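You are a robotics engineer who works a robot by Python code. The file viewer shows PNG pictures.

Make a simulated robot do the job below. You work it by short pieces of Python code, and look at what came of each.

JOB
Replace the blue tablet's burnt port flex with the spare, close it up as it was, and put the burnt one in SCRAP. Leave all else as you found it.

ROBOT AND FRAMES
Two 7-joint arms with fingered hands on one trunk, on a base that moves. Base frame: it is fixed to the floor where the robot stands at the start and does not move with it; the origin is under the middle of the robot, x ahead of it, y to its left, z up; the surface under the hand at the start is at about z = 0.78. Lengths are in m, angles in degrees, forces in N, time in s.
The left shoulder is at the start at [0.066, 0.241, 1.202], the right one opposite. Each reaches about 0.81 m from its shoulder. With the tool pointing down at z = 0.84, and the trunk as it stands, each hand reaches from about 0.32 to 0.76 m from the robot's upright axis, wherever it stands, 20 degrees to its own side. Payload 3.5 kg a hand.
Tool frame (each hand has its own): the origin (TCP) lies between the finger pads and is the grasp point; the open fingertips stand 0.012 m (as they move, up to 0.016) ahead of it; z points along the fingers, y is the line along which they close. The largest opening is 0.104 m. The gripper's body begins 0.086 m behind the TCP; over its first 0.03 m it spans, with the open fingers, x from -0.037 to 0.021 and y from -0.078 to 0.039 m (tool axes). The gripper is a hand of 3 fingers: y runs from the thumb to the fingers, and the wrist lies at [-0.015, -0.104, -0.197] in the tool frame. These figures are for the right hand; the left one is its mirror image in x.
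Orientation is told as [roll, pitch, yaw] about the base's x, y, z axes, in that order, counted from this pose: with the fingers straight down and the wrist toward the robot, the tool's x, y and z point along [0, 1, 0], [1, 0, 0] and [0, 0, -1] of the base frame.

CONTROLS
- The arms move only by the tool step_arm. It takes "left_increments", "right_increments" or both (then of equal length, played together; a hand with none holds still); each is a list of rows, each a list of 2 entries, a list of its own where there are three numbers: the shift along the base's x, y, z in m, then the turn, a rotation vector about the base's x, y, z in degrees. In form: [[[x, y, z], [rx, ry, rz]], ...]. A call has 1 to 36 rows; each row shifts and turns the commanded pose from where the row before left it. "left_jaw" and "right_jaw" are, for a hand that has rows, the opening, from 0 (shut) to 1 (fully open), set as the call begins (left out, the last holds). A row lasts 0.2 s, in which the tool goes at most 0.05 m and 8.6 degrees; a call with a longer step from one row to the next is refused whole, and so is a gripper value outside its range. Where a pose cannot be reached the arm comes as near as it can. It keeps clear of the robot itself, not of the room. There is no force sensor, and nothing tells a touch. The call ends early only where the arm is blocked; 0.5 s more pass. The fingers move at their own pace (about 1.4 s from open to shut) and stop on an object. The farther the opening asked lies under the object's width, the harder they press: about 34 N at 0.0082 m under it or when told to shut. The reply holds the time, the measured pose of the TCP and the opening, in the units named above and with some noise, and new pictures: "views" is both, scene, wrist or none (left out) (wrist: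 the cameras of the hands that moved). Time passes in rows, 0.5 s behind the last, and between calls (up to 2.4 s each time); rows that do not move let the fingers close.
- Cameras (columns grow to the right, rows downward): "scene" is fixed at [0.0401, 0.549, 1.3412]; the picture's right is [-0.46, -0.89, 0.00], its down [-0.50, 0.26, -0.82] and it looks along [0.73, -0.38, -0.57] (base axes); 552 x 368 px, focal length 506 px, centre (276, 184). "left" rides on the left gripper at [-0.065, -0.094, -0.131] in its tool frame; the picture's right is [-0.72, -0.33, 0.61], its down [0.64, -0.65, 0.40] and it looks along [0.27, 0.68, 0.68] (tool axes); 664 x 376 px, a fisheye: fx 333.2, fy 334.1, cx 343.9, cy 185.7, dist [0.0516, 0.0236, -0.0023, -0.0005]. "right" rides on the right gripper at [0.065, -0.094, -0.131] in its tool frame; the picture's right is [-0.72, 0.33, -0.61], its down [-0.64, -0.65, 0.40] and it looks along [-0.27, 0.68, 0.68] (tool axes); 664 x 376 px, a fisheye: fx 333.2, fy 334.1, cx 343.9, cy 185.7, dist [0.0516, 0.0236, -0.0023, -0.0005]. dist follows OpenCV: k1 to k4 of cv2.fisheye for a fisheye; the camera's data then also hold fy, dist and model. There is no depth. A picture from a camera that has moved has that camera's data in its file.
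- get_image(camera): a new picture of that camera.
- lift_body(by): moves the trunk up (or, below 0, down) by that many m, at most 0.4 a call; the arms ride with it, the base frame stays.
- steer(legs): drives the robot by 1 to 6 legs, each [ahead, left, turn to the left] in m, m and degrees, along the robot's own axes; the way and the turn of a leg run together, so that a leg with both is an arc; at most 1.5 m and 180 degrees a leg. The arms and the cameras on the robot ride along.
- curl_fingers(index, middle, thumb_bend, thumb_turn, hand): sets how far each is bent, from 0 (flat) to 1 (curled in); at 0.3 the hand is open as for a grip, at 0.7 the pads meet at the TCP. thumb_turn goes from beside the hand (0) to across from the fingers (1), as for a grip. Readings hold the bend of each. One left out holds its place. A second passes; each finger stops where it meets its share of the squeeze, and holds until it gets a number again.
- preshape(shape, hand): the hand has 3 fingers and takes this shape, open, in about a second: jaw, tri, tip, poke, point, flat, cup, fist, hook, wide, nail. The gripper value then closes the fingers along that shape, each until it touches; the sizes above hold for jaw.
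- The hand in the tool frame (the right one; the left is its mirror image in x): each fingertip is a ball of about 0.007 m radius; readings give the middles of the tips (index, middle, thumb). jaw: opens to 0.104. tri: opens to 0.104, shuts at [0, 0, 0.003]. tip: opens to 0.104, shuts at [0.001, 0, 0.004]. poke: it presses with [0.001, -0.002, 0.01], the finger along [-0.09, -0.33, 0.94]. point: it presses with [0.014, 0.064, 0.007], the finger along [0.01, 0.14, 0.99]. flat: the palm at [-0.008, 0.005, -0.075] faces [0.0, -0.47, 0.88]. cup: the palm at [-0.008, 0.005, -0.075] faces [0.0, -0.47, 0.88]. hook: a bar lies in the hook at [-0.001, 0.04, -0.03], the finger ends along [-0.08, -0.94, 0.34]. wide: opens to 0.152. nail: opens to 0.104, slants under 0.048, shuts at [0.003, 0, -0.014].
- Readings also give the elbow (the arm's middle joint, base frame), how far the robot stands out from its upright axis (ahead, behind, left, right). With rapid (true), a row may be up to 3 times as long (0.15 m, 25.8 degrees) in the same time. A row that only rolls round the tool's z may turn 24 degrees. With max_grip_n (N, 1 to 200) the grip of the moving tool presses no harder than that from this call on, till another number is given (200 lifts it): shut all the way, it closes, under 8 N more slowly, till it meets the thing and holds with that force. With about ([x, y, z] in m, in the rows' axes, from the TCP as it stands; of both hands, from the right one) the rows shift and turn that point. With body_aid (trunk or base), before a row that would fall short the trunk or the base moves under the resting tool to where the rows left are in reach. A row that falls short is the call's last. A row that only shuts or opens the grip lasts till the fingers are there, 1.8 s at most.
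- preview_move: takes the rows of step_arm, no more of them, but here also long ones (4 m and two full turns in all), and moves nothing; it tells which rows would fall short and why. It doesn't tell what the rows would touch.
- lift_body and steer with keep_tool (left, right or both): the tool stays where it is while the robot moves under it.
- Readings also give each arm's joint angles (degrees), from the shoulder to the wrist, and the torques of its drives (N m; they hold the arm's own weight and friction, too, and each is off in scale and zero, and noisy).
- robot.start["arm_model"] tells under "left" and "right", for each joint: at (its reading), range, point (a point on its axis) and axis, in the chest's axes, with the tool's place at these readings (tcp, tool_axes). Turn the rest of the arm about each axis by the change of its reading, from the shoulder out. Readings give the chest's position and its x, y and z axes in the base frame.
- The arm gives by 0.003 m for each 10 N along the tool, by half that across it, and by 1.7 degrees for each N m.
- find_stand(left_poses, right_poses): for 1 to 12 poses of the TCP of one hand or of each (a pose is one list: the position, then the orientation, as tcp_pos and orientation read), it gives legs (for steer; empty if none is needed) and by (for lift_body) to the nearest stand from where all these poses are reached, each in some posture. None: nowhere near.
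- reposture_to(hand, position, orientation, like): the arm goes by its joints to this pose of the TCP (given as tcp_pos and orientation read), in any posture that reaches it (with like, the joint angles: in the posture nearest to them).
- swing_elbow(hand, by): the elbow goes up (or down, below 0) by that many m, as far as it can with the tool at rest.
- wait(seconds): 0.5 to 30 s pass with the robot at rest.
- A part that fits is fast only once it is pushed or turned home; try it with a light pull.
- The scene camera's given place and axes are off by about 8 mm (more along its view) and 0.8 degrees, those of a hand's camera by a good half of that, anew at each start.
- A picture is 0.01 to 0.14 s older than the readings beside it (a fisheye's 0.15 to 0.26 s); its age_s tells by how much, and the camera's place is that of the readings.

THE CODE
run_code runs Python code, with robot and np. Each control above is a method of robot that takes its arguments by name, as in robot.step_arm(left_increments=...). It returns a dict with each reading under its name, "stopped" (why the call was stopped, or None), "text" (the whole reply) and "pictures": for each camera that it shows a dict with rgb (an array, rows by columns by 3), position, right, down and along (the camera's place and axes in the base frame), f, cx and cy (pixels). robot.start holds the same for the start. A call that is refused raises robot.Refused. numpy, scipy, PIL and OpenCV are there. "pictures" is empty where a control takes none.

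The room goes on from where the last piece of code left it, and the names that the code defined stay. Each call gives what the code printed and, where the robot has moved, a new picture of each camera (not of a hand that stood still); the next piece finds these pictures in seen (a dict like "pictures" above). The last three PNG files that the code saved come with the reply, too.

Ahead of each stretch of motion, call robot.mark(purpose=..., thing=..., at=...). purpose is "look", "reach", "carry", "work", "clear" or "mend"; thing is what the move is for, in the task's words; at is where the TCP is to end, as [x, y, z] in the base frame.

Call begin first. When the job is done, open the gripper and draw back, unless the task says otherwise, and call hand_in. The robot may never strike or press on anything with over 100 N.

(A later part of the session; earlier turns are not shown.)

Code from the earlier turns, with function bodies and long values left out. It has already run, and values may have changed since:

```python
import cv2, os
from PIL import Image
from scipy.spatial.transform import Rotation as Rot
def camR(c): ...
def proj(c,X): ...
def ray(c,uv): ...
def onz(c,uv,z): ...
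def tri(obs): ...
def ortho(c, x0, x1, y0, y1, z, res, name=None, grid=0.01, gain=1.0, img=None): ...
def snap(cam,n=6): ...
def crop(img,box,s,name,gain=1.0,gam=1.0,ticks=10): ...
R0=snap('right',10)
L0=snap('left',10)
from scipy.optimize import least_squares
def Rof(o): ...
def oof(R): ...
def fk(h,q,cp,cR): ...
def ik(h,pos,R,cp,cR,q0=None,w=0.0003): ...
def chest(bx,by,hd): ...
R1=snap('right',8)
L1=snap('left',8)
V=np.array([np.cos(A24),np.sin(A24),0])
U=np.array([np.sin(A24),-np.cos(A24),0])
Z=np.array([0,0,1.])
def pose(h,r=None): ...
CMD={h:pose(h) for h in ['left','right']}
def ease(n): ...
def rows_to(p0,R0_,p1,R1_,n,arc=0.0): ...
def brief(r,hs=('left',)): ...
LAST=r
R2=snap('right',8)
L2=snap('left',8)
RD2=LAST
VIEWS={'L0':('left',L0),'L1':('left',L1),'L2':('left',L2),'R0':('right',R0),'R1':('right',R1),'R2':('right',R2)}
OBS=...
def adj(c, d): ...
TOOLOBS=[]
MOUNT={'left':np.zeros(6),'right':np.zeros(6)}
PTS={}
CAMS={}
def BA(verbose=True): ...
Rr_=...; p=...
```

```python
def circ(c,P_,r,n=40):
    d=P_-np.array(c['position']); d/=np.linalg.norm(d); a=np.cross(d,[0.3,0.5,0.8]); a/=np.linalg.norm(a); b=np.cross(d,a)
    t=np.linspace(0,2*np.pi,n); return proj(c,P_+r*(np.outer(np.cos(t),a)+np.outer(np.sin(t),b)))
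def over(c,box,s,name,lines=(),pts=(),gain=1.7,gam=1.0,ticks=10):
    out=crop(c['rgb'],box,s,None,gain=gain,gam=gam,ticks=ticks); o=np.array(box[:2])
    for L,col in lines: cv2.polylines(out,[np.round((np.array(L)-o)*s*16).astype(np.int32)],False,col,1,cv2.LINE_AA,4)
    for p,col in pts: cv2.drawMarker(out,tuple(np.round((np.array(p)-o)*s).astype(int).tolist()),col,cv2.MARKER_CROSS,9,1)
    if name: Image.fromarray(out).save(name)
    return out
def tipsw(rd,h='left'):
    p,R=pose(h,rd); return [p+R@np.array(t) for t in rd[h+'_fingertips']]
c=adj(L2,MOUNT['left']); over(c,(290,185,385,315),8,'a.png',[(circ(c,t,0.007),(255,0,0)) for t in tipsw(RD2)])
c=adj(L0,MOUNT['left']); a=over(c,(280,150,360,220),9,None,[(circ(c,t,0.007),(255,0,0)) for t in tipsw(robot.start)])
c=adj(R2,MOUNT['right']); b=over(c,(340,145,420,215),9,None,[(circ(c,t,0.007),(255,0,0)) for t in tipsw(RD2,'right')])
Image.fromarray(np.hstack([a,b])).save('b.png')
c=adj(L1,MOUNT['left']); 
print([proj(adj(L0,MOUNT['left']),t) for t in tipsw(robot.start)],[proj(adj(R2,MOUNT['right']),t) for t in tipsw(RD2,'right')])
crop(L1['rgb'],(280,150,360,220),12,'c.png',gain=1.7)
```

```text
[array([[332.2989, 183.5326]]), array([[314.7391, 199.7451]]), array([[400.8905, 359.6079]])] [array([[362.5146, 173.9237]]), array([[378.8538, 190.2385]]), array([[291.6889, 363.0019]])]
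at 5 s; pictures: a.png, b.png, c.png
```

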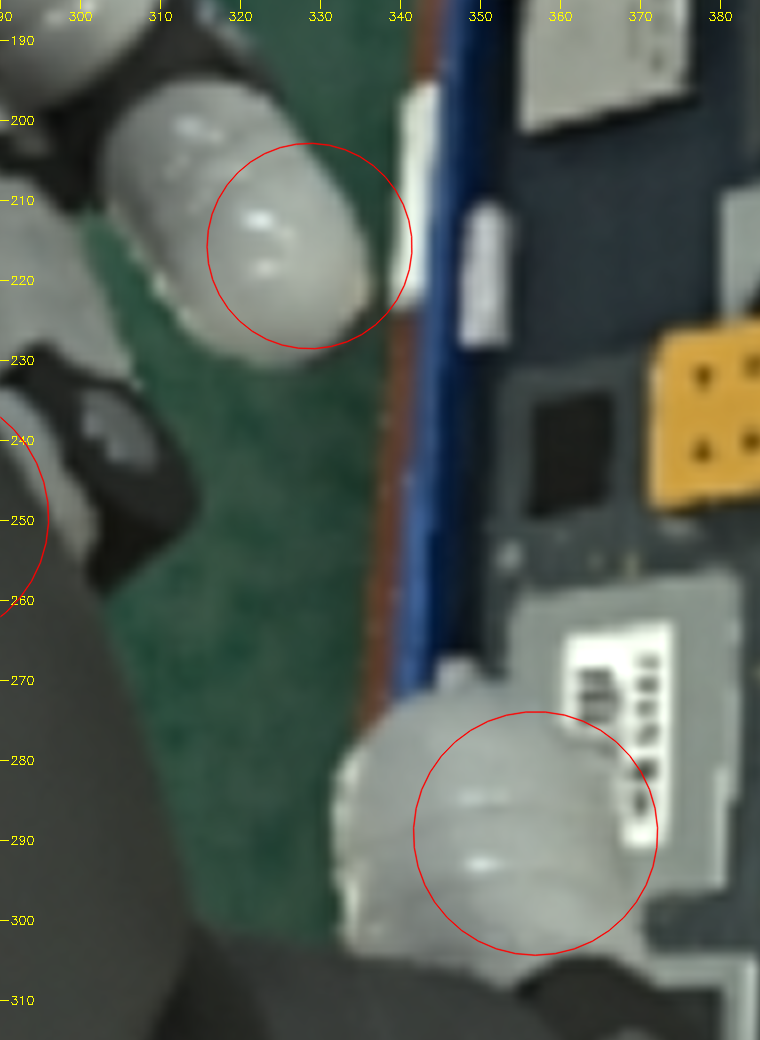

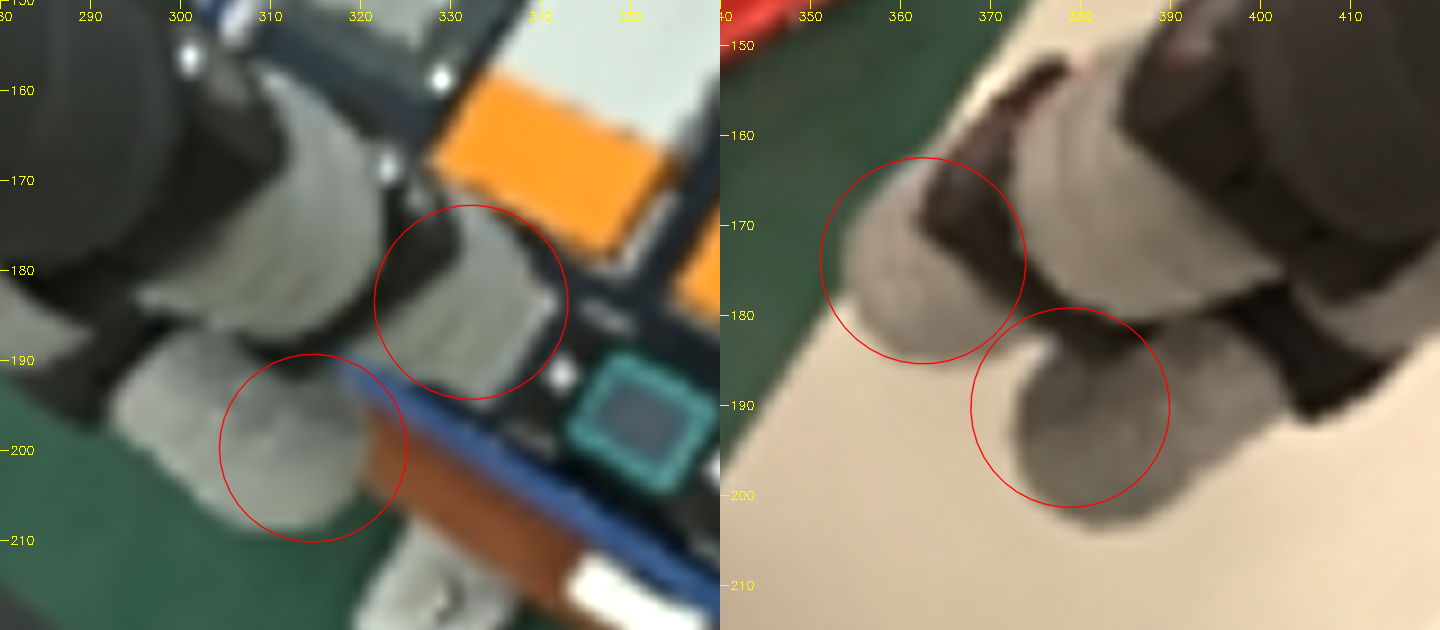

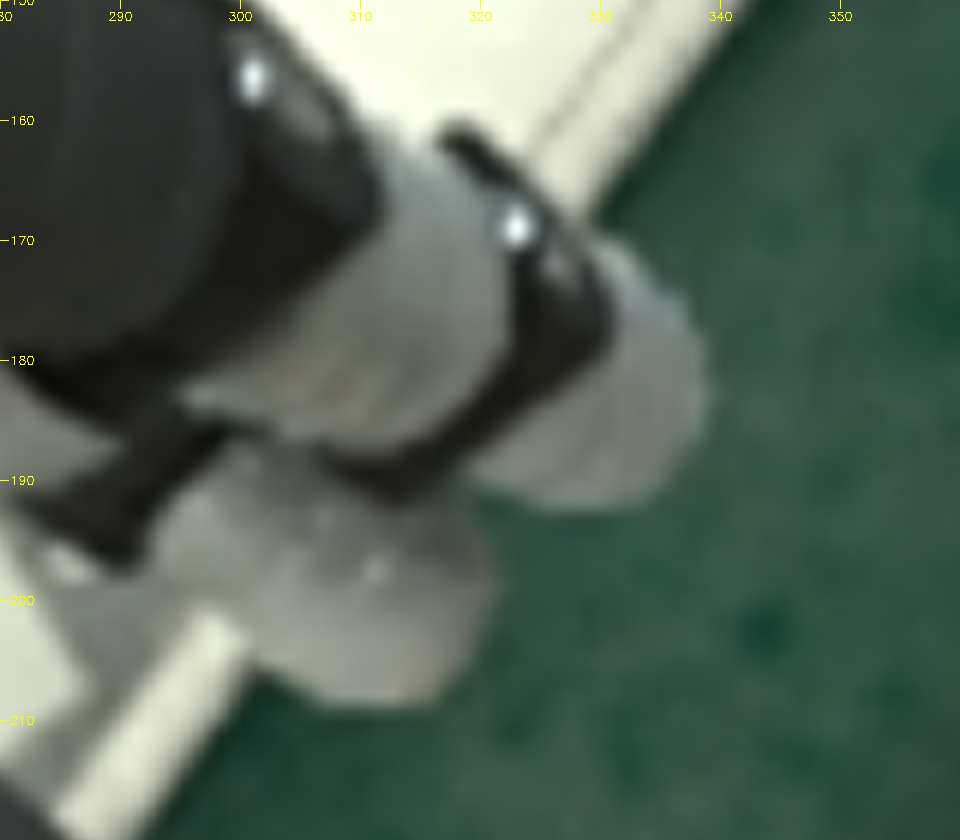

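```python
t0=tipsw(robot.start); t2=tipsw(RD2); t2r=tipsw(RD2,'right')
TOOLOBS[:]=[('L0',t0[0],np.array([328,181.5]),1.2),('L0',t0[1],np.array([310.5,198.3]),1.2),('L2',t2[0],np.array([323.5,217.5]),1.2),('L2',t2[2],np.array([349.8,287.5]),1.2),
('R2',t2r[0],np.array([364.8,175]),1.2),('R2',t2r[1],np.array([383.6,192]),1.2)]
BA()
def W(u,v,z): return u*U+v*V+z*Z
def uvz(P_): P_=np.asarray(P_); return np.array([P_@U,P_@V,P_[2]])
def omap(c,u0,u1,v0,v1,z,res,name=None,grid=0.005,gain=1.6,gam=1.0,marks=()):
    us=np.arange(u0,u1,res); vs=np.arange(v1,v0,-res); UU,VV=np.meshgrid(us,vs)
    Pp=UU.reshape(-1,1)*U+VV.reshape(-1,1)*V+z*Z
    uv=proj(c,Pp).astype(np.float32)
    out=cv2.remap(np.asarray(c['rgb'],np.float32),uv[:,0].reshape(UU.shape),uv[:,1].reshape(UU.shape),cv2.INTER_CUBIC)
    out=np.ascontiguousarray((np.clip(out*gain/255,0,1)**gam*255).astype(np.uint8))
    if grid:
        gu=np.arange(np.ceil(u0/grid)*grid,u1,grid); gv=np.arange(np.ceil(v0/grid)*grid,v1,grid)
        for v in gv:
            r=int(round((v1-v)/res)); cv2.putText(out,'%d'%round(v*1000),(2,r+4),0,0.4,(255,255,0),1)
            for u in gu: cv2.circle(out,(int(round((u-u0)/res)),r),1,(0,255,255),-1)
        for u in gu: cv2.putText(out,'%d'%round(u*1000),(int(round((u-u0)/res))-10,12),0,0.4,(255,255,0),1)
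    for (u,v) in marks: cv2.drawMarker(out,(int(round((u-u0)/res)),int(round((v1-v)/res))),(255,0,0),cv2.MARKER_CROSS,11,1)
    if name: Image.fromarray(out).save(name)
    return out
zc=PTS['gA'][2]
for v,n in zip(['L1','L2','R0'],'abc'): omap(CAMS[v],-0.04,0.075,0.63,0.73,zc,0.0001,n+'.png')
```

```text
cost 22.598335230608974
left [-0.072   0.3011 -0.1878] [-0.0301 -5.343  -1.9125] sd [0.2079 0.1786 0.1436] [0.6836 0.9177 1.4235]
right [-0.4113  0.3917 -0.113 ] [-6.4129 -0.9816  9.3305] sd [0.1651 0.2413 0.1203] [1.1448 0.8234 1.6235]
L0 rms 0.19 max 0.37 rc [-0.01  0.02 -0.  ] [ 0.2  0.  -0.1]
L1 rms 0.12 max 0.28 rc [-0.01 -0.01  0.  ] [-0.3  0.3  0.1]
L2 rms 0.08 max 0.19 tongue [ 0.01 -0.02 -0.  ] [-0.3 -0.2 -0. ]
R0 rms 0.13 max 0.29 tongue [-0.06 -0.01 -0.03] [-0.2  0.3  0.2]
R1 rms 0.09 max 0.15 tongue [-0.   -0.01 -0.01] [ 0.   0.1 -0.1]
R2 rms 0.19 max 0.40 tongue [0.03 0.04 0.04] [ 0.2 -0.1  0. ]
b1 [0.6347 0.2328 0.8105] uvz [0.0455 0.6745 0.8105] sd [1.2 0.6 1.4]
b2 [0.6082 0.2209 0.8104] uvz [0.0456 0.6455 0.8104] sd [1.1 0.7 1.4]
gA [0.6411 0.2898 0.8097] uvz [-0.004   0.7036  0.8097] sd [1.3 0.6 1.6]
gC [0.6297 0.2848 0.8103] uvz [-0.004   0.6911  0.8103] sd [1.3 0.6 1.6]
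gD [0.6375 0.2972 0.8099] uvz [-0.0122  0.7033  0.8099] sd [1.3 0.6 1.6]
gF [0.6265 0.2922 0.81  ] uvz [-0.0121  0.6911  0.81  ] sd [1.3 0.6 1.6]
port [0.7161 0.0736 0.7925] uvz [0.2241 0.6842 0.7925] sd [1.  0.8 1.4]
ra [0.7157 0.1768 0.789 ] uvz [0.1296 0.7258 0.789 ] sd [1.1 0.8 1.4]
rb [0.7245 0.1567 0.7896] uvz [0.1515 0.7256 0.7896] sd [1.1 0.8 1.4]
rc [0.652  0.1527 0.7894] uvz [0.1257 0.6577 0.7894] sd [1.1 0.7 1.3]
rd [0.6635 0.1264 0.7894] uvz [0.1544 0.6575 0.7894] sd [1.  0.8 1.3]
s1 [0.5882 0.2135 0.8095] uvz [0.0442 0.6242 0.8095] sd [1.1 0.7 1.3]
s2 [0.5589 0.2004 0.8095] uvz [0.0442 0.5921 0.8095] sd [1.1 0.7 1.4]
tongue [0.6515 0.0863 0.7899] uvz [0.1862 0.6302 0.7899] sd [1.  0.8 1.3]
L0 [0.0846 0.5131]
L0 [-0.007   0.0512]
L2 [-0.0661 -3.2129]
L2 [1.0001 1.0968]
R2 [ 1.0389 -0.3536]
R2 [-1.5166 -0.8777]
at 5 s; pictures: a.png, b.png, c.png
```

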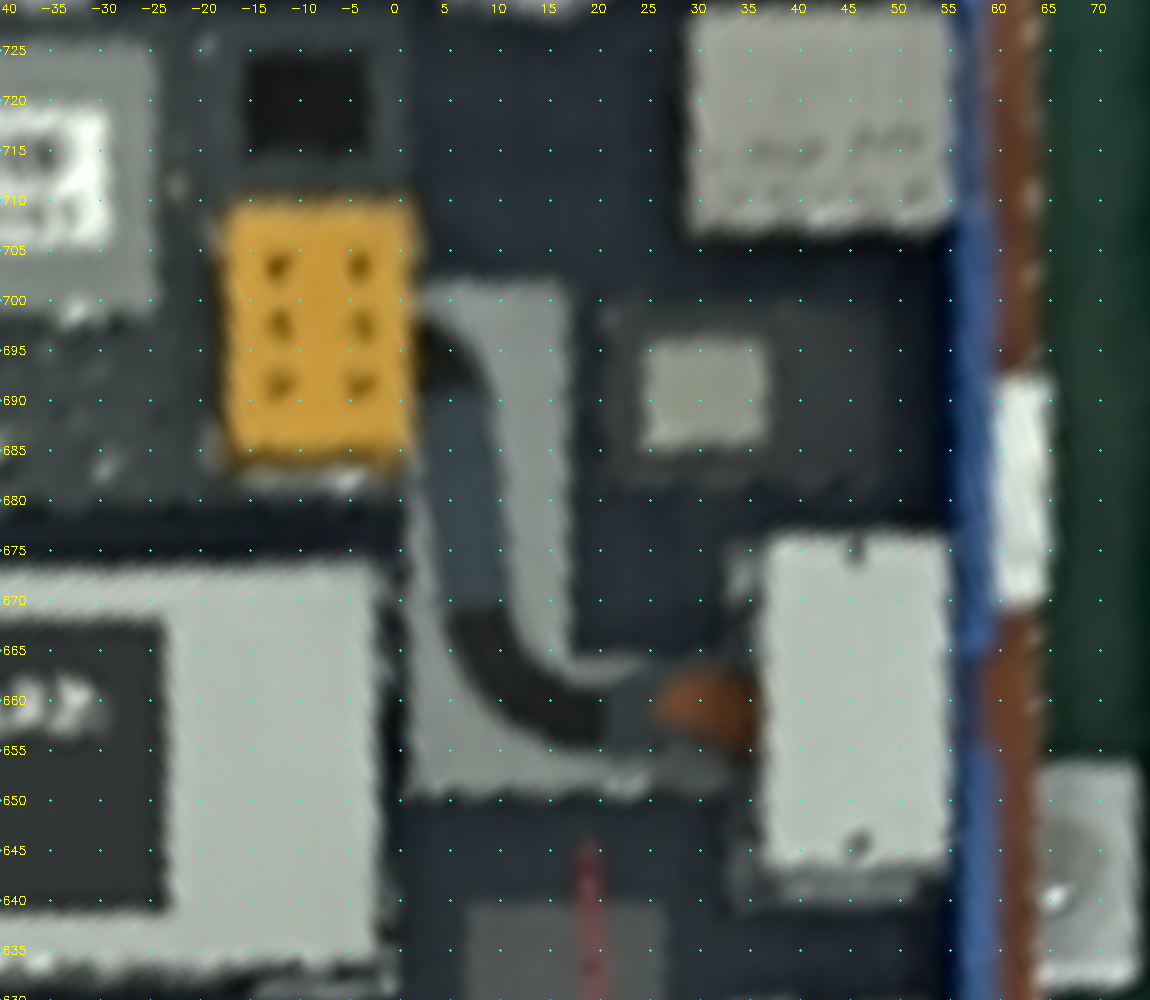

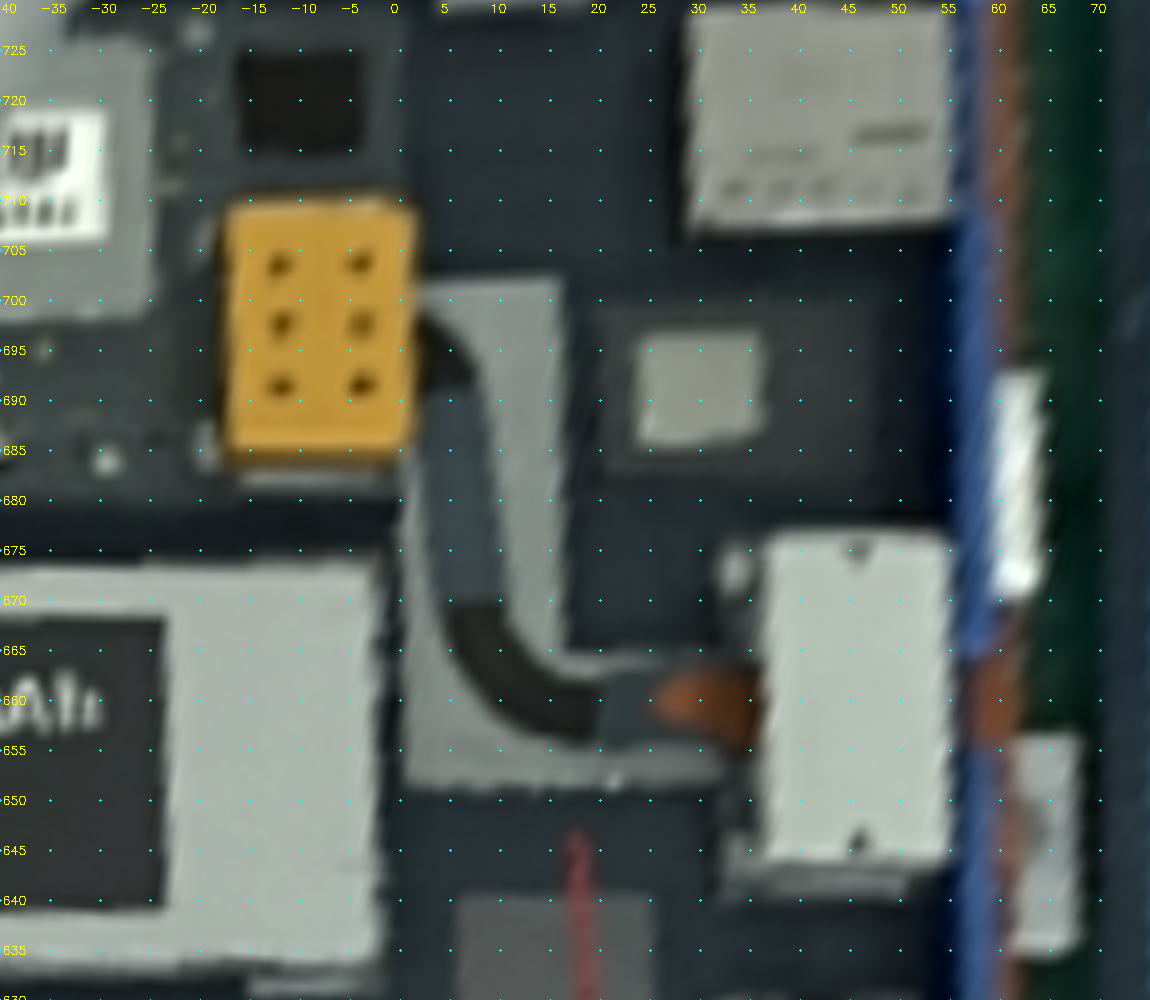

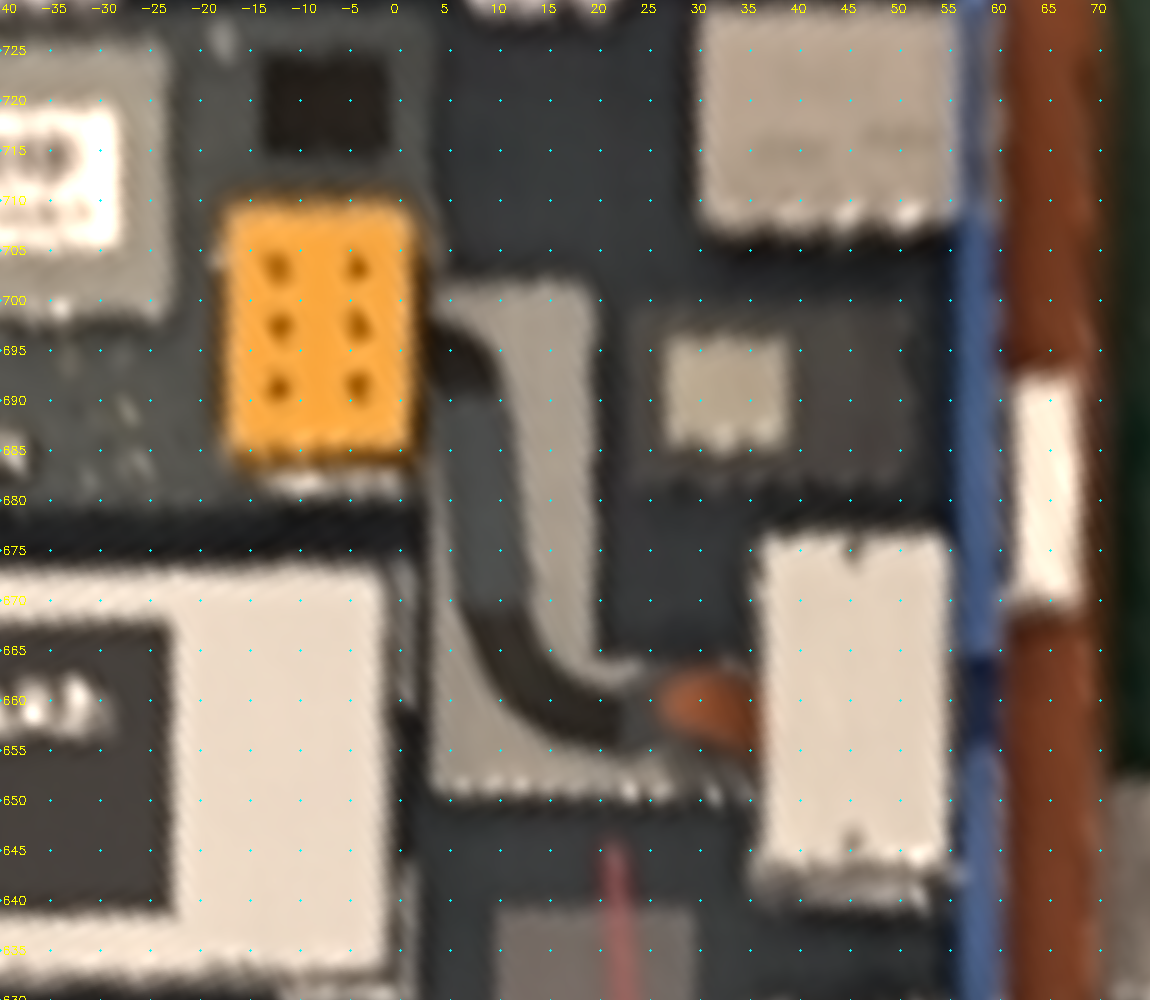

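```python
def go(h,p,R,n,jaw=None,arc=0.0,extra=0,**kw):
    global LAST
    rows=rows_to(*CMD[h],np.array(p,float),R,n,arc)+[[[0,0,0],[0,0,0]]]*extra
    a={h+'_increments':rows}
    if jaw is not None: a[h+'_jaw']=jaw
    r=robot.step_arm(**a,**kw); LAST=r; CMD[h]=(np.array(p,float),R); show(h); return r
def show(h='left',r=None):
    r=r or LAST; p,R=pose(h,r)
    print('t',r['time'],'stop',r['stopped'],h,'uvz',(uvz(p)*1000).round(1),'cmd',(uvz(CMD[h][0])*1000).round(1),r[h+'_orientation'],'w',r[h+'_gripper_width'])
    print('   tips',(np.array(r[h+'_fingertips'])[[0,2]]*1000).round(1).tolist(),'bend',r[h+'_bend'],'tau',r[h+'_joint torques'])
RT=Rof([0,0,-66]); RM=Rof([0,0,24])
p=W(-0.008,0.6973+0.002,0.818)
print(robot.preview_move(left_increments=rows_to(*CMD['left'],p,RT,7))['text'])
go('left',p,RT,7,jaw=0.26)
print(LAST['left_joint angles'],LAST['left_elbow'])
L3=snap('left',10); RD3=LAST
c=adj(L3,MOUNT['left'])
over(c,(290,170,420,310),8,'a.png',[(circ(c,t,0.007),(255,0,0)) for t in tipsw(RD3)],[(proj(c,PTS[n])[0],(0,255,0)) for n in PTS])
```

```text
every row is in reach
left fingertips at the last pose, as now bent (base frame): [[0.642, 0.27, 0.831], [0.641, 0.299, 0.864], [0.624, 0.313, 0.832]]
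t 6.8 stop None left uvz [ -7.7 698.7 817.2] cmd [ -8.  699.3 818. ] [0.0, -0.1, -66.2] w 0.0267
   tips [[-1.8, 20.9, -12.5], [-2.8, -22.0, -15.1]] bend [0.71, 0.93, 0.5, 1.0] tau [4.78, 9.11, 5.26, 3.2, 0.44, 0.43, 0.06]
[17.3, 49.2, -10.6, 94.6, 81.4, -74.3, -58.8] [0.3281, 0.4233, 1.0107]
at 7 s; pictures: scene, left, a.png
```

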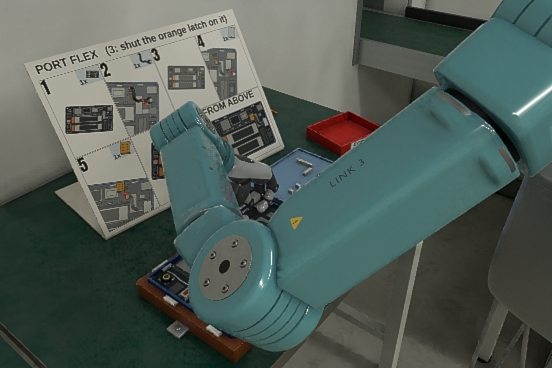

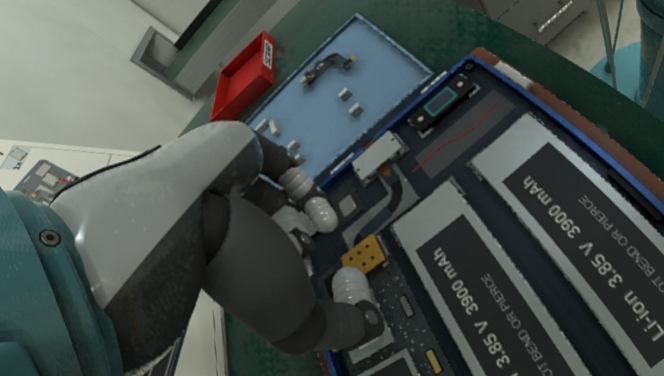

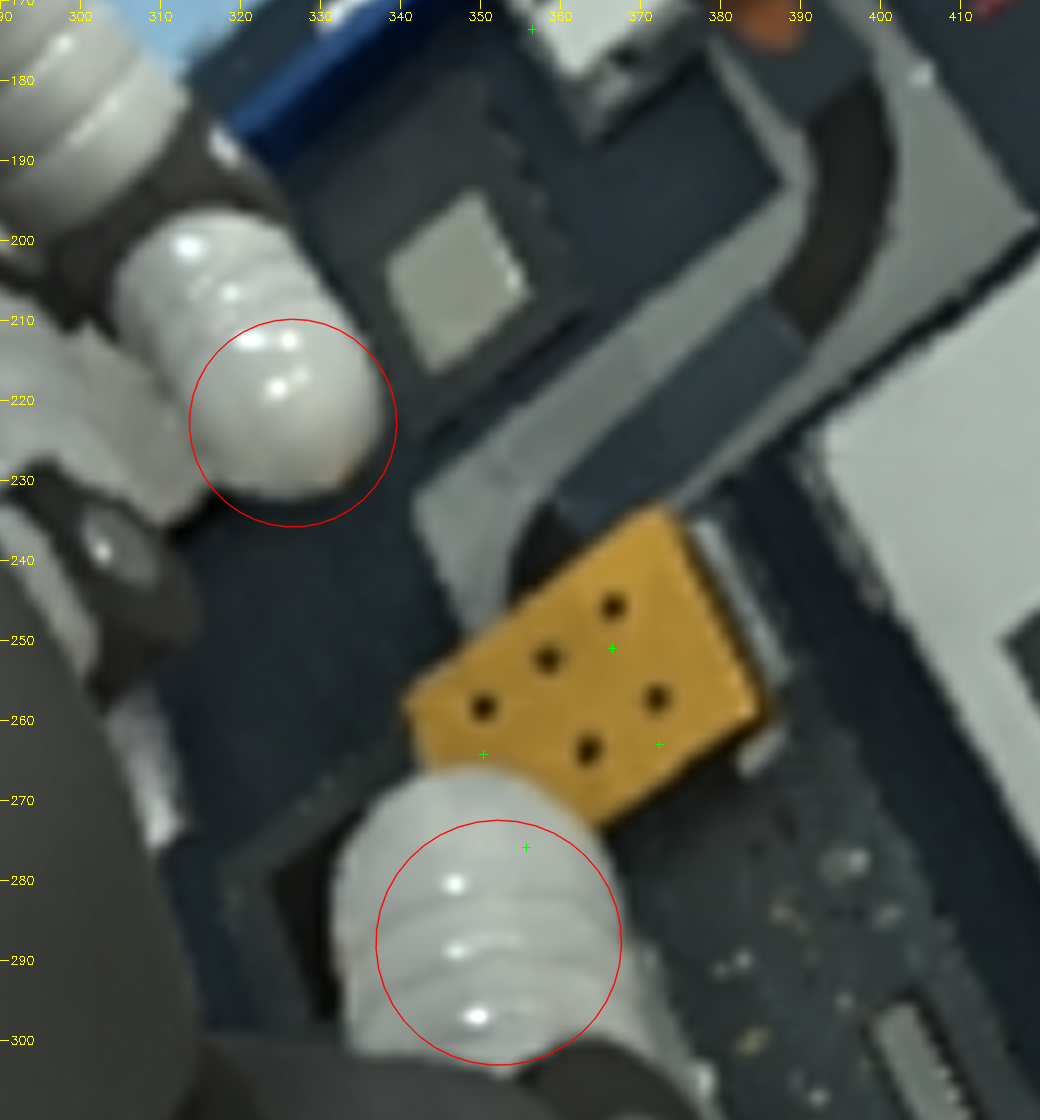

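```python
def camintool(c,rd,h='left'):
    p,R=pose(h,rd); return (R.T@(np.array(c['position'])-p)*1000).round(2),(R.T@np.array(c['along'])).round(4),(R.T@np.array(c['right'])).round(4)
print(camintool(L0,robot.start));print(camintool(L2,RD2));print(camintool(L3,RD3))
L3b=snap('left',10)
print(L3['position'],L3b['position'],seen['left']['position'],[x['age_s'] for x in L3['all']],[x['age_s'] for x in L3b['all']])
print(camintool(L3b,RD3))
def blob(c,uv,r=3,sign=-1):
    g=np.asarray(c['rgb'],float).sum(2)*sign; u,v=uv
    for _ in range(4):
        x0,y0=int(round(u)),int(round(v)); w=g[y0-r-1:y0+r+2,x0-r-1:x0+r+2]
        yy,xx=np.mgrid[y0-r-1:y0+r+2,x0-r-1:x0+r+2]; d=np.hypot(xx-u,yy-v)
        bg=np.median(w[(d>r-0.3)&(d<r+1)]); ww=np.clip(w-bg,0,None)*np.clip(r-d,0,1); ww=np.clip(ww-0.15*ww.max(),0,None)
        u,v=(ww*xx).sum()/ww.sum(),(ww*yy).sum()/ww.sum()
    return np.array([u,v])
for x in L3['all'][::3]+L3b['all'][::3]: print(blob(x,(350.5,258.5)),blob(x,(366.6,246)))
c=adj(L3b,MOUNT['left'])
over(c,(290,170,420,310),8,'a.png',[(circ(c,t,0.007),(255,0,0)) for t in tipsw(RD3)],[(proj(c,PTS[n])[0],(0,255,0)) for n in PTS])
```

```text
(array([ -65.53,  -95.5 , -133.39]), array([0.2701, 0.683 , 0.6786]), array([-0.718 , -0.3267,  0.6146]))
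(array([ -63.76,  -94.46, -132.24]), array([0.2691, 0.6837, 0.6784]), array([-0.7191, -0.326 ,  0.6138]))
(array([ -64.96,  -93.34, -133.56]), array([0.2686, 0.6841, 0.6782]), array([-0.7196, -0.3255,  0.6134]))
[0.538  0.3506 0.9506] [0.538  0.3506 0.9506] [0.538  0.3506 0.9506] [0.22, 0.22, 0.22, 0.22, 0.22, 0.22, 0.22, 0.22, 0.22, 0.22] [0.22, 0.22, 0.22, 0.22, 0.22, 0.22, 0.22, 0.22, 0.22, 0.22]
(array([ -64.96,  -93.34, -133.56]), array([0.2686, 0.6841, 0.6782]), array([-0.7196, -0.3255,  0.6134]))
[350.4413 258.3726] [366.6097 245.897 ]
[350.4316 258.3674] [366.6013 245.8748]
[350.4347 258.3549] [366.614  245.8885]
[350.4247 258.3715] [366.6041 245.9261]
[350.4243 258.3802] [366.5892 245.9161]
[350.3971 258.3991] [366.611  245.9052]
[350.4362 258.3758] [366.5994 245.901 ]
[350.4141 258.3728] [366.6264 245.9046]
at 7 s; pictures: a.png
```

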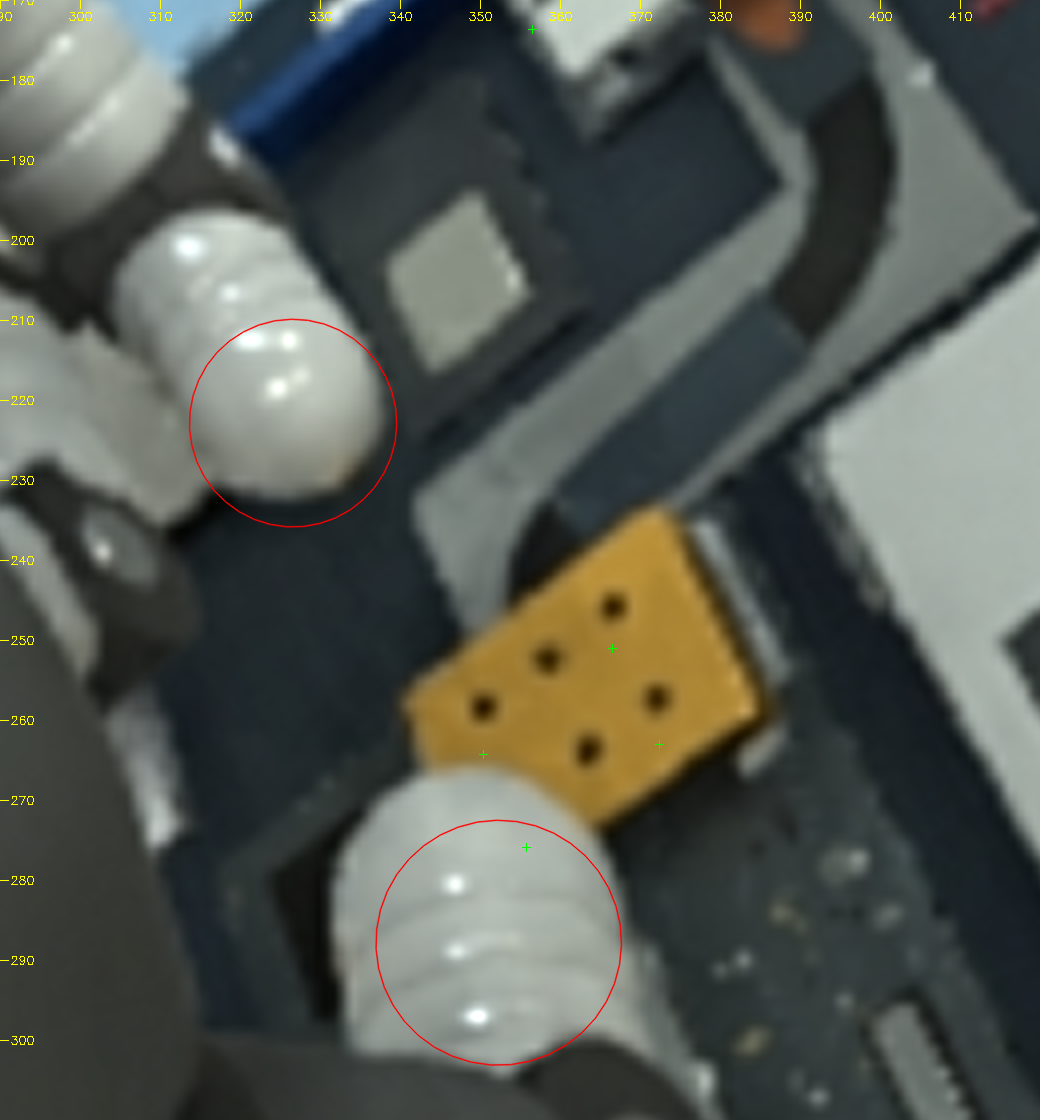

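```python
LAST=robot.wait(seconds=0.5); show()
L3b=snap('left',6); RD3b=LAST
print(camintool(L3b,RD3b),L3b['position'],L3b['age_s'])
print(blob(L3b,(350.5,258.5)),blob(L3b,(366.6,246)))
print(LAST['left_joint angles'],LAST['left_fingertips'])
```

```text
t 7.3 stop None left uvz [ -7.8 698.8 817.5] cmd [ -8.  699.3 818. ] [0.0, -0.2, -66.2] w 0.0267
   tips [[-1.8, 20.9, -12.5], [-2.8, -22.0, -15.1]] bend [0.71, 0.93, 0.5, 1.0] tau [4.36, 9.68, 5.19, 3.15, 0.51, 0.4, 0.05]
(array([ -65.32,  -93.05, -133.63]), array([0.2704, 0.6825, 0.6791]), array([-0.7194, -0.3255,  0.6138])) [0.5377 0.3505 0.9508] 0.23
[351.1057 258.718 ] [367.125  245.9299]
[17.2, 49.2, -10.5, 94.7, 81.3, -74.3, -58.7] [[-0.0018, 0.0209, -0.0125], [0.0094, -0.0036, -0.0471], [-0.0028, -0.022, -0.0151]]
at 7 s; pictures: scene
```

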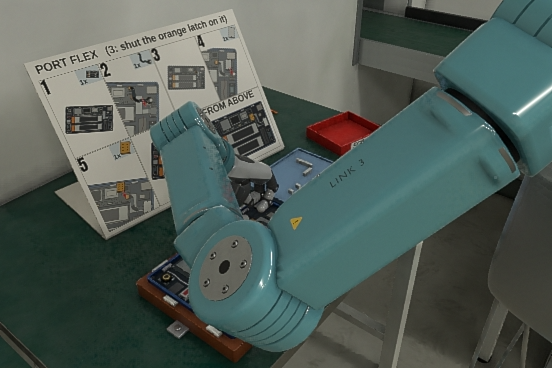

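```python
print(camintool(R0,robot.start,'right'),camintool(R2,RD2,'right'))
crop(L3b['rgb'],(340,50,510,200),7,'a.png',gain=2.0)
crop(L3b['rgb'],(250,40,380,170),8,'b.png',gain=1.7)
crop(L3b['rgb'],(0,0,664,376),2,'c.png',gain=2.0,ticks=50)
```

```text
(array([  64.24,  -92.81, -134.  ]), array([-0.2683,  0.6836,  0.6788]), array([-0.7181,  0.3277, -0.6138])) (array([  63.78,  -93.13, -132.95]), array([-0.2693,  0.6828,  0.6792]), array([-0.7195,  0.326 , -0.6131]))
at 7 s; pictures: a.png, b.png, c.png
```

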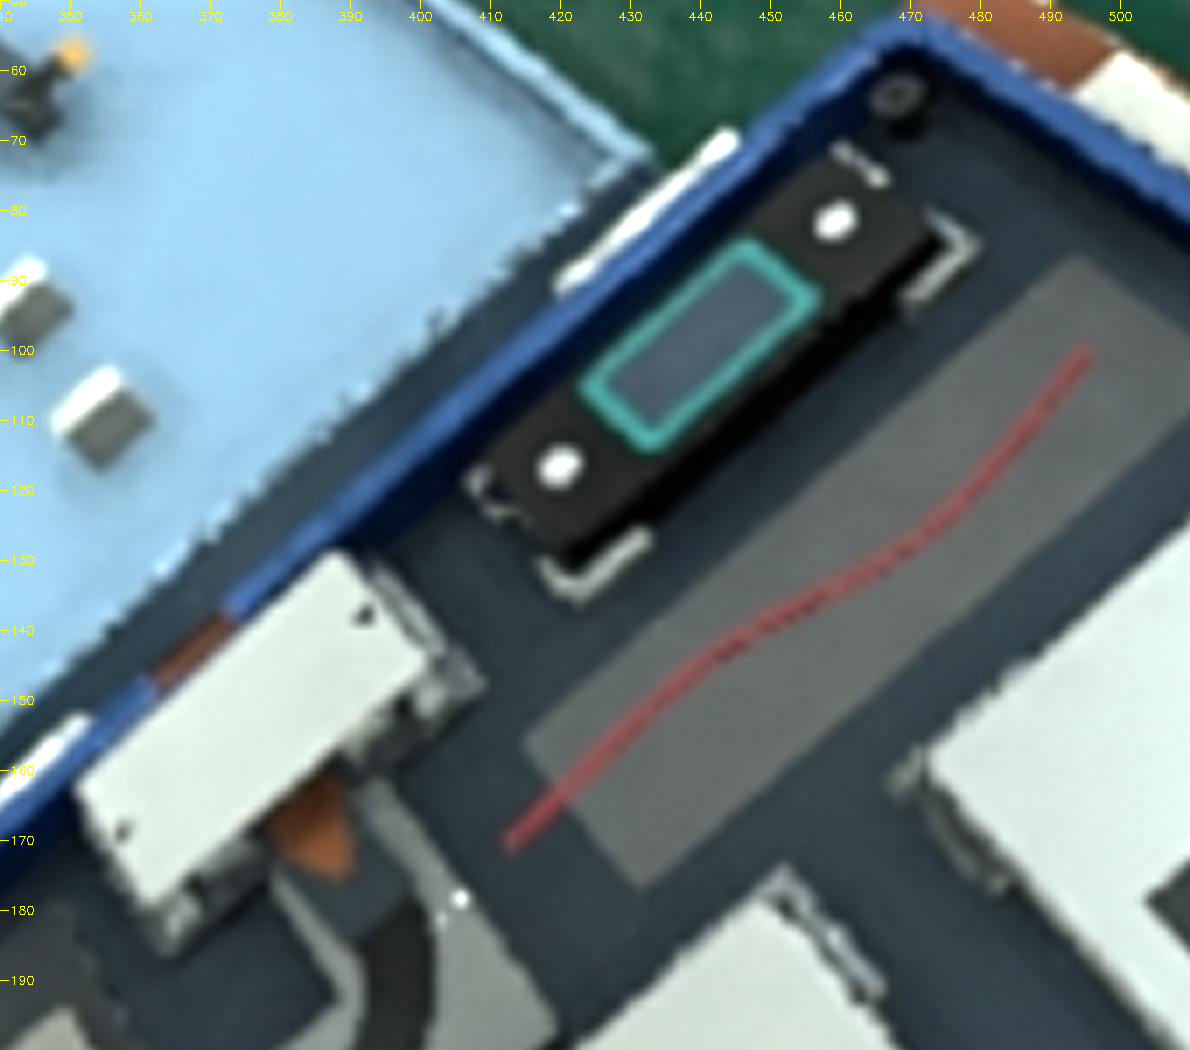

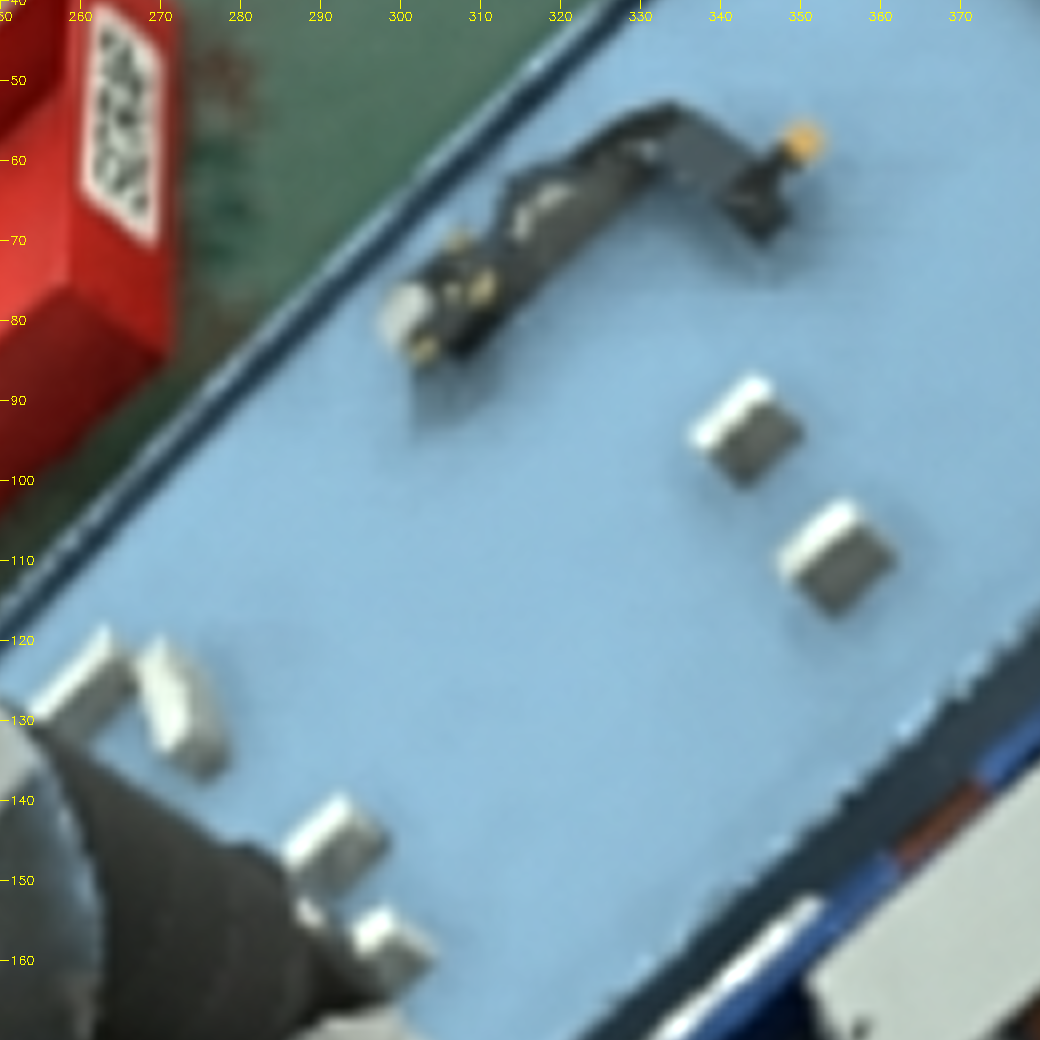

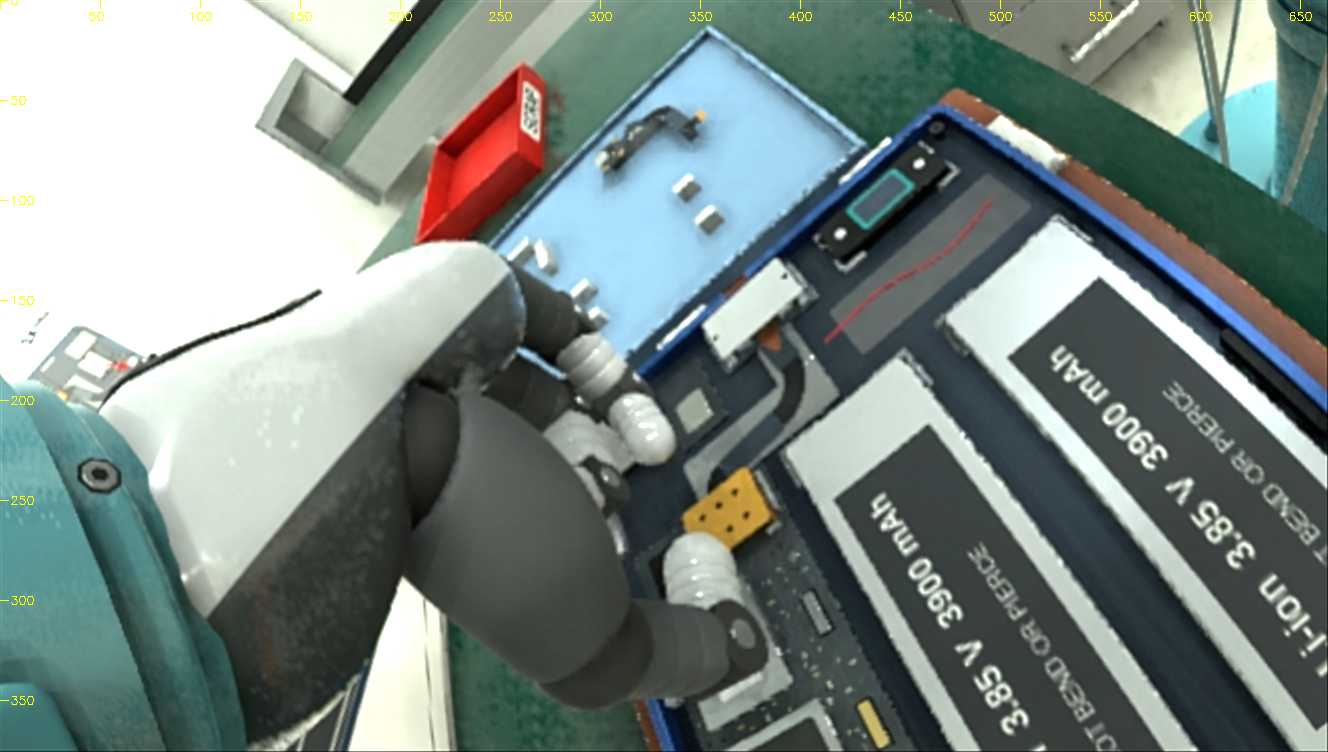

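```python
def patch(c,X,half,res=0.0002):
    n=int(round(half/res)); a=np.arange(-n,n+1)*res; UU,VV=np.meshgrid(a,-a)
    uv=proj(c,X+UU.reshape(-1,1)*U+VV.reshape(-1,1)*V).astype(np.float32)
    H,Wd=c['rgb'].shape[:2]
    if uv[:,0].min()<1 or uv[:,1].min()<1 or uv[:,0].max()>Wd-2 or uv[:,1].max()>H-2: return None
    g=np.asarray(c['rgb'],np.float32).mean(2)
    return cv2.remap(g,uv[:,0].reshape(UU.shape),uv[:,1].reshape(UU.shape),cv2.INTER_CUBIC)
def match(cref,Xref,c,X,half=0.004,search=0.004,res=0.0002):
    a=patch(cref,Xref,half,res); b=patch(c,X,half+search,res)
    if a is None or b is None: return None,0
    a=cv2.GaussianBlur(a,(0,0),1.5); b=cv2.GaussianBlur(b,(0,0),1.5)
    m=cv2.matchTemplate(b,a,cv2.TM_CCOEFF_NORMED); j,i=np.unravel_index(m.argmax(),m.shape)
    if i in(0,m.shape[1]-1) or j in(0,m.shape[0]-1): return None,0
    di=0.5*(m[j,i-1]-m[j,i+1])/(m[j,i-1]-2*m[j,i]+m[j,i+1]); dj=0.5*(m[j-1,i]-m[j+1,i])/(m[j-1,i]-2*m[j,i]+m[j+1,i])
    n=(m.shape[0]-1)/2
    return proj(c,X+(i+di-n)*res*U-(j+dj-n)*res*V)[0],m[j,i]
VIEWS['L3']=('left',L3b)
OBS['L3']=dict(gA=tuple(blob(L3b,(351,258.7))),gC=tuple(blob(L3b,(367,246))),gF=tuple(blob(L3b,(372.5,257.3))),s1=tuple(blob(L3b,(420,116.5),5,1)),s2=tuple(blob(L3b,(459.3,81.5),5,1)),b1=(357.6,168.8),b2=(391.9,137.7),rd=(341,91.3),rc=(351.8,106.8),tongue=(350.5,57.8),rb=(289.3,143.6))
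for v,n,uv in [('L1','s2',(558,169)),('L2','s2',(507,145))]:
    uv=proj(CAMS[v],PTS[n])[0]; OBS[v][n]=tuple(blob(VIEWS[v][1],uv,4,1)); print(v,uv,OBS[v][n])
TOOLOBS[:]=[]
BA()
```

```text
L1 [558.1364 169.2196] (np.float64(558.1658152425379), np.float64(169.03218099923512))
L2 [506.7901 144.2768] (np.float64(506.4606739251384), np.float64(144.2950448571711))
cost 22.94700470542886
left [ 0.1124  0.4834 -0.3121] [-2.0623 -4.4887 -4.8147] sd [0.1656 0.1314 0.1426] [2.2028 1.7528 2.4849]
right [-0.3039  0.3917 -0.0509] [-4.31    0.0371  5.9406] sd [0.1736 0.235  0.1697] [2.4663 1.9687 2.5943]
L0 rms 0.21 max 0.40 rc [-0.02  0.02 -0.01] [ 0.2  0.1 -0. ]
L1 rms 0.10 max 0.20 rc [ 0.   -0.02  0.01] [-0.4  0.1  0.1]
L2 rms 0.10 max 0.22 s2 [ 0.08 -0.02 -0.01] [-0.1 -1.2 -0.4]
R0 rms 0.15 max 0.33 ra [-0.06  0.   -0.03] [-0.2  0.2  0.3]
R1 rms 0.10 max 0.17 port [ 0. -0. -0.] [ 0.1 -0.  -0.1]
R2 rms 0.17 max 0.35 tongue [0.05 0.01 0.03] [ 0.1 -0.2 -0.1]
L3 rms 0.10 max 0.30 b1 [-0.05  0.03  0.  ] [0.2 0.7 0.3]
b1 [0.6334 0.2323 0.8134] uvz [0.0454 0.6731 0.8134] sd [0.9 0.8 3.5]
b2 [0.6069 0.2204 0.8135] uvz [0.0455 0.644  0.8135] sd [0.8 0.8 3.5]
gA [0.6398 0.2894 0.8128] uvz [-0.0041  0.7022  0.8128] sd [0.9 0.8 3.6]
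gC [0.6287 0.2844 0.813 ] uvz [-0.0042  0.69    0.813 ] sd [0.9 0.8 3.6]
gD [0.6363 0.2969 0.8128] uvz [-0.0124  0.702   0.8128] sd [1.  0.9 3.6]
gF [0.6253 0.2918 0.8129] uvz [-0.0123  0.6899  0.8129] sd [0.9 0.8 3.6]
port [0.7145 0.0727 0.7964] uvz [0.2242 0.6823 0.7964] sd [0.9 1.  3.6]
ra [0.7142 0.1761 0.7927] uvz [0.1296 0.7241 0.7927] sd [0.9 0.9 3.6]
rb [0.7229 0.1559 0.7935] uvz [0.1516 0.7238 0.7935] sd [0.9 0.9 3.6]
rc [0.6505 0.1519 0.793 ] uvz [0.1258 0.656  0.793 ] sd [0.8 0.9 3.5]
rd [0.6619 0.1255 0.7931] uvz [0.1545 0.6557 0.7931] sd [0.8 0.9 3.5]
s1 [0.5869 0.213  0.8126] uvz [0.0441 0.6228 0.8126] sd [0.8 0.8 3.5]
s2 [0.5576 0.1999 0.8125] uvz [0.0442 0.5907 0.8125] sd [0.8 0.8 3.5]
tongue [0.65   0.0854 0.7936] uvz [0.1863 0.6285 0.7936] sd [0.8 0.9 3.5]
at 7 s; pictures: none, as the robot has not moved
```

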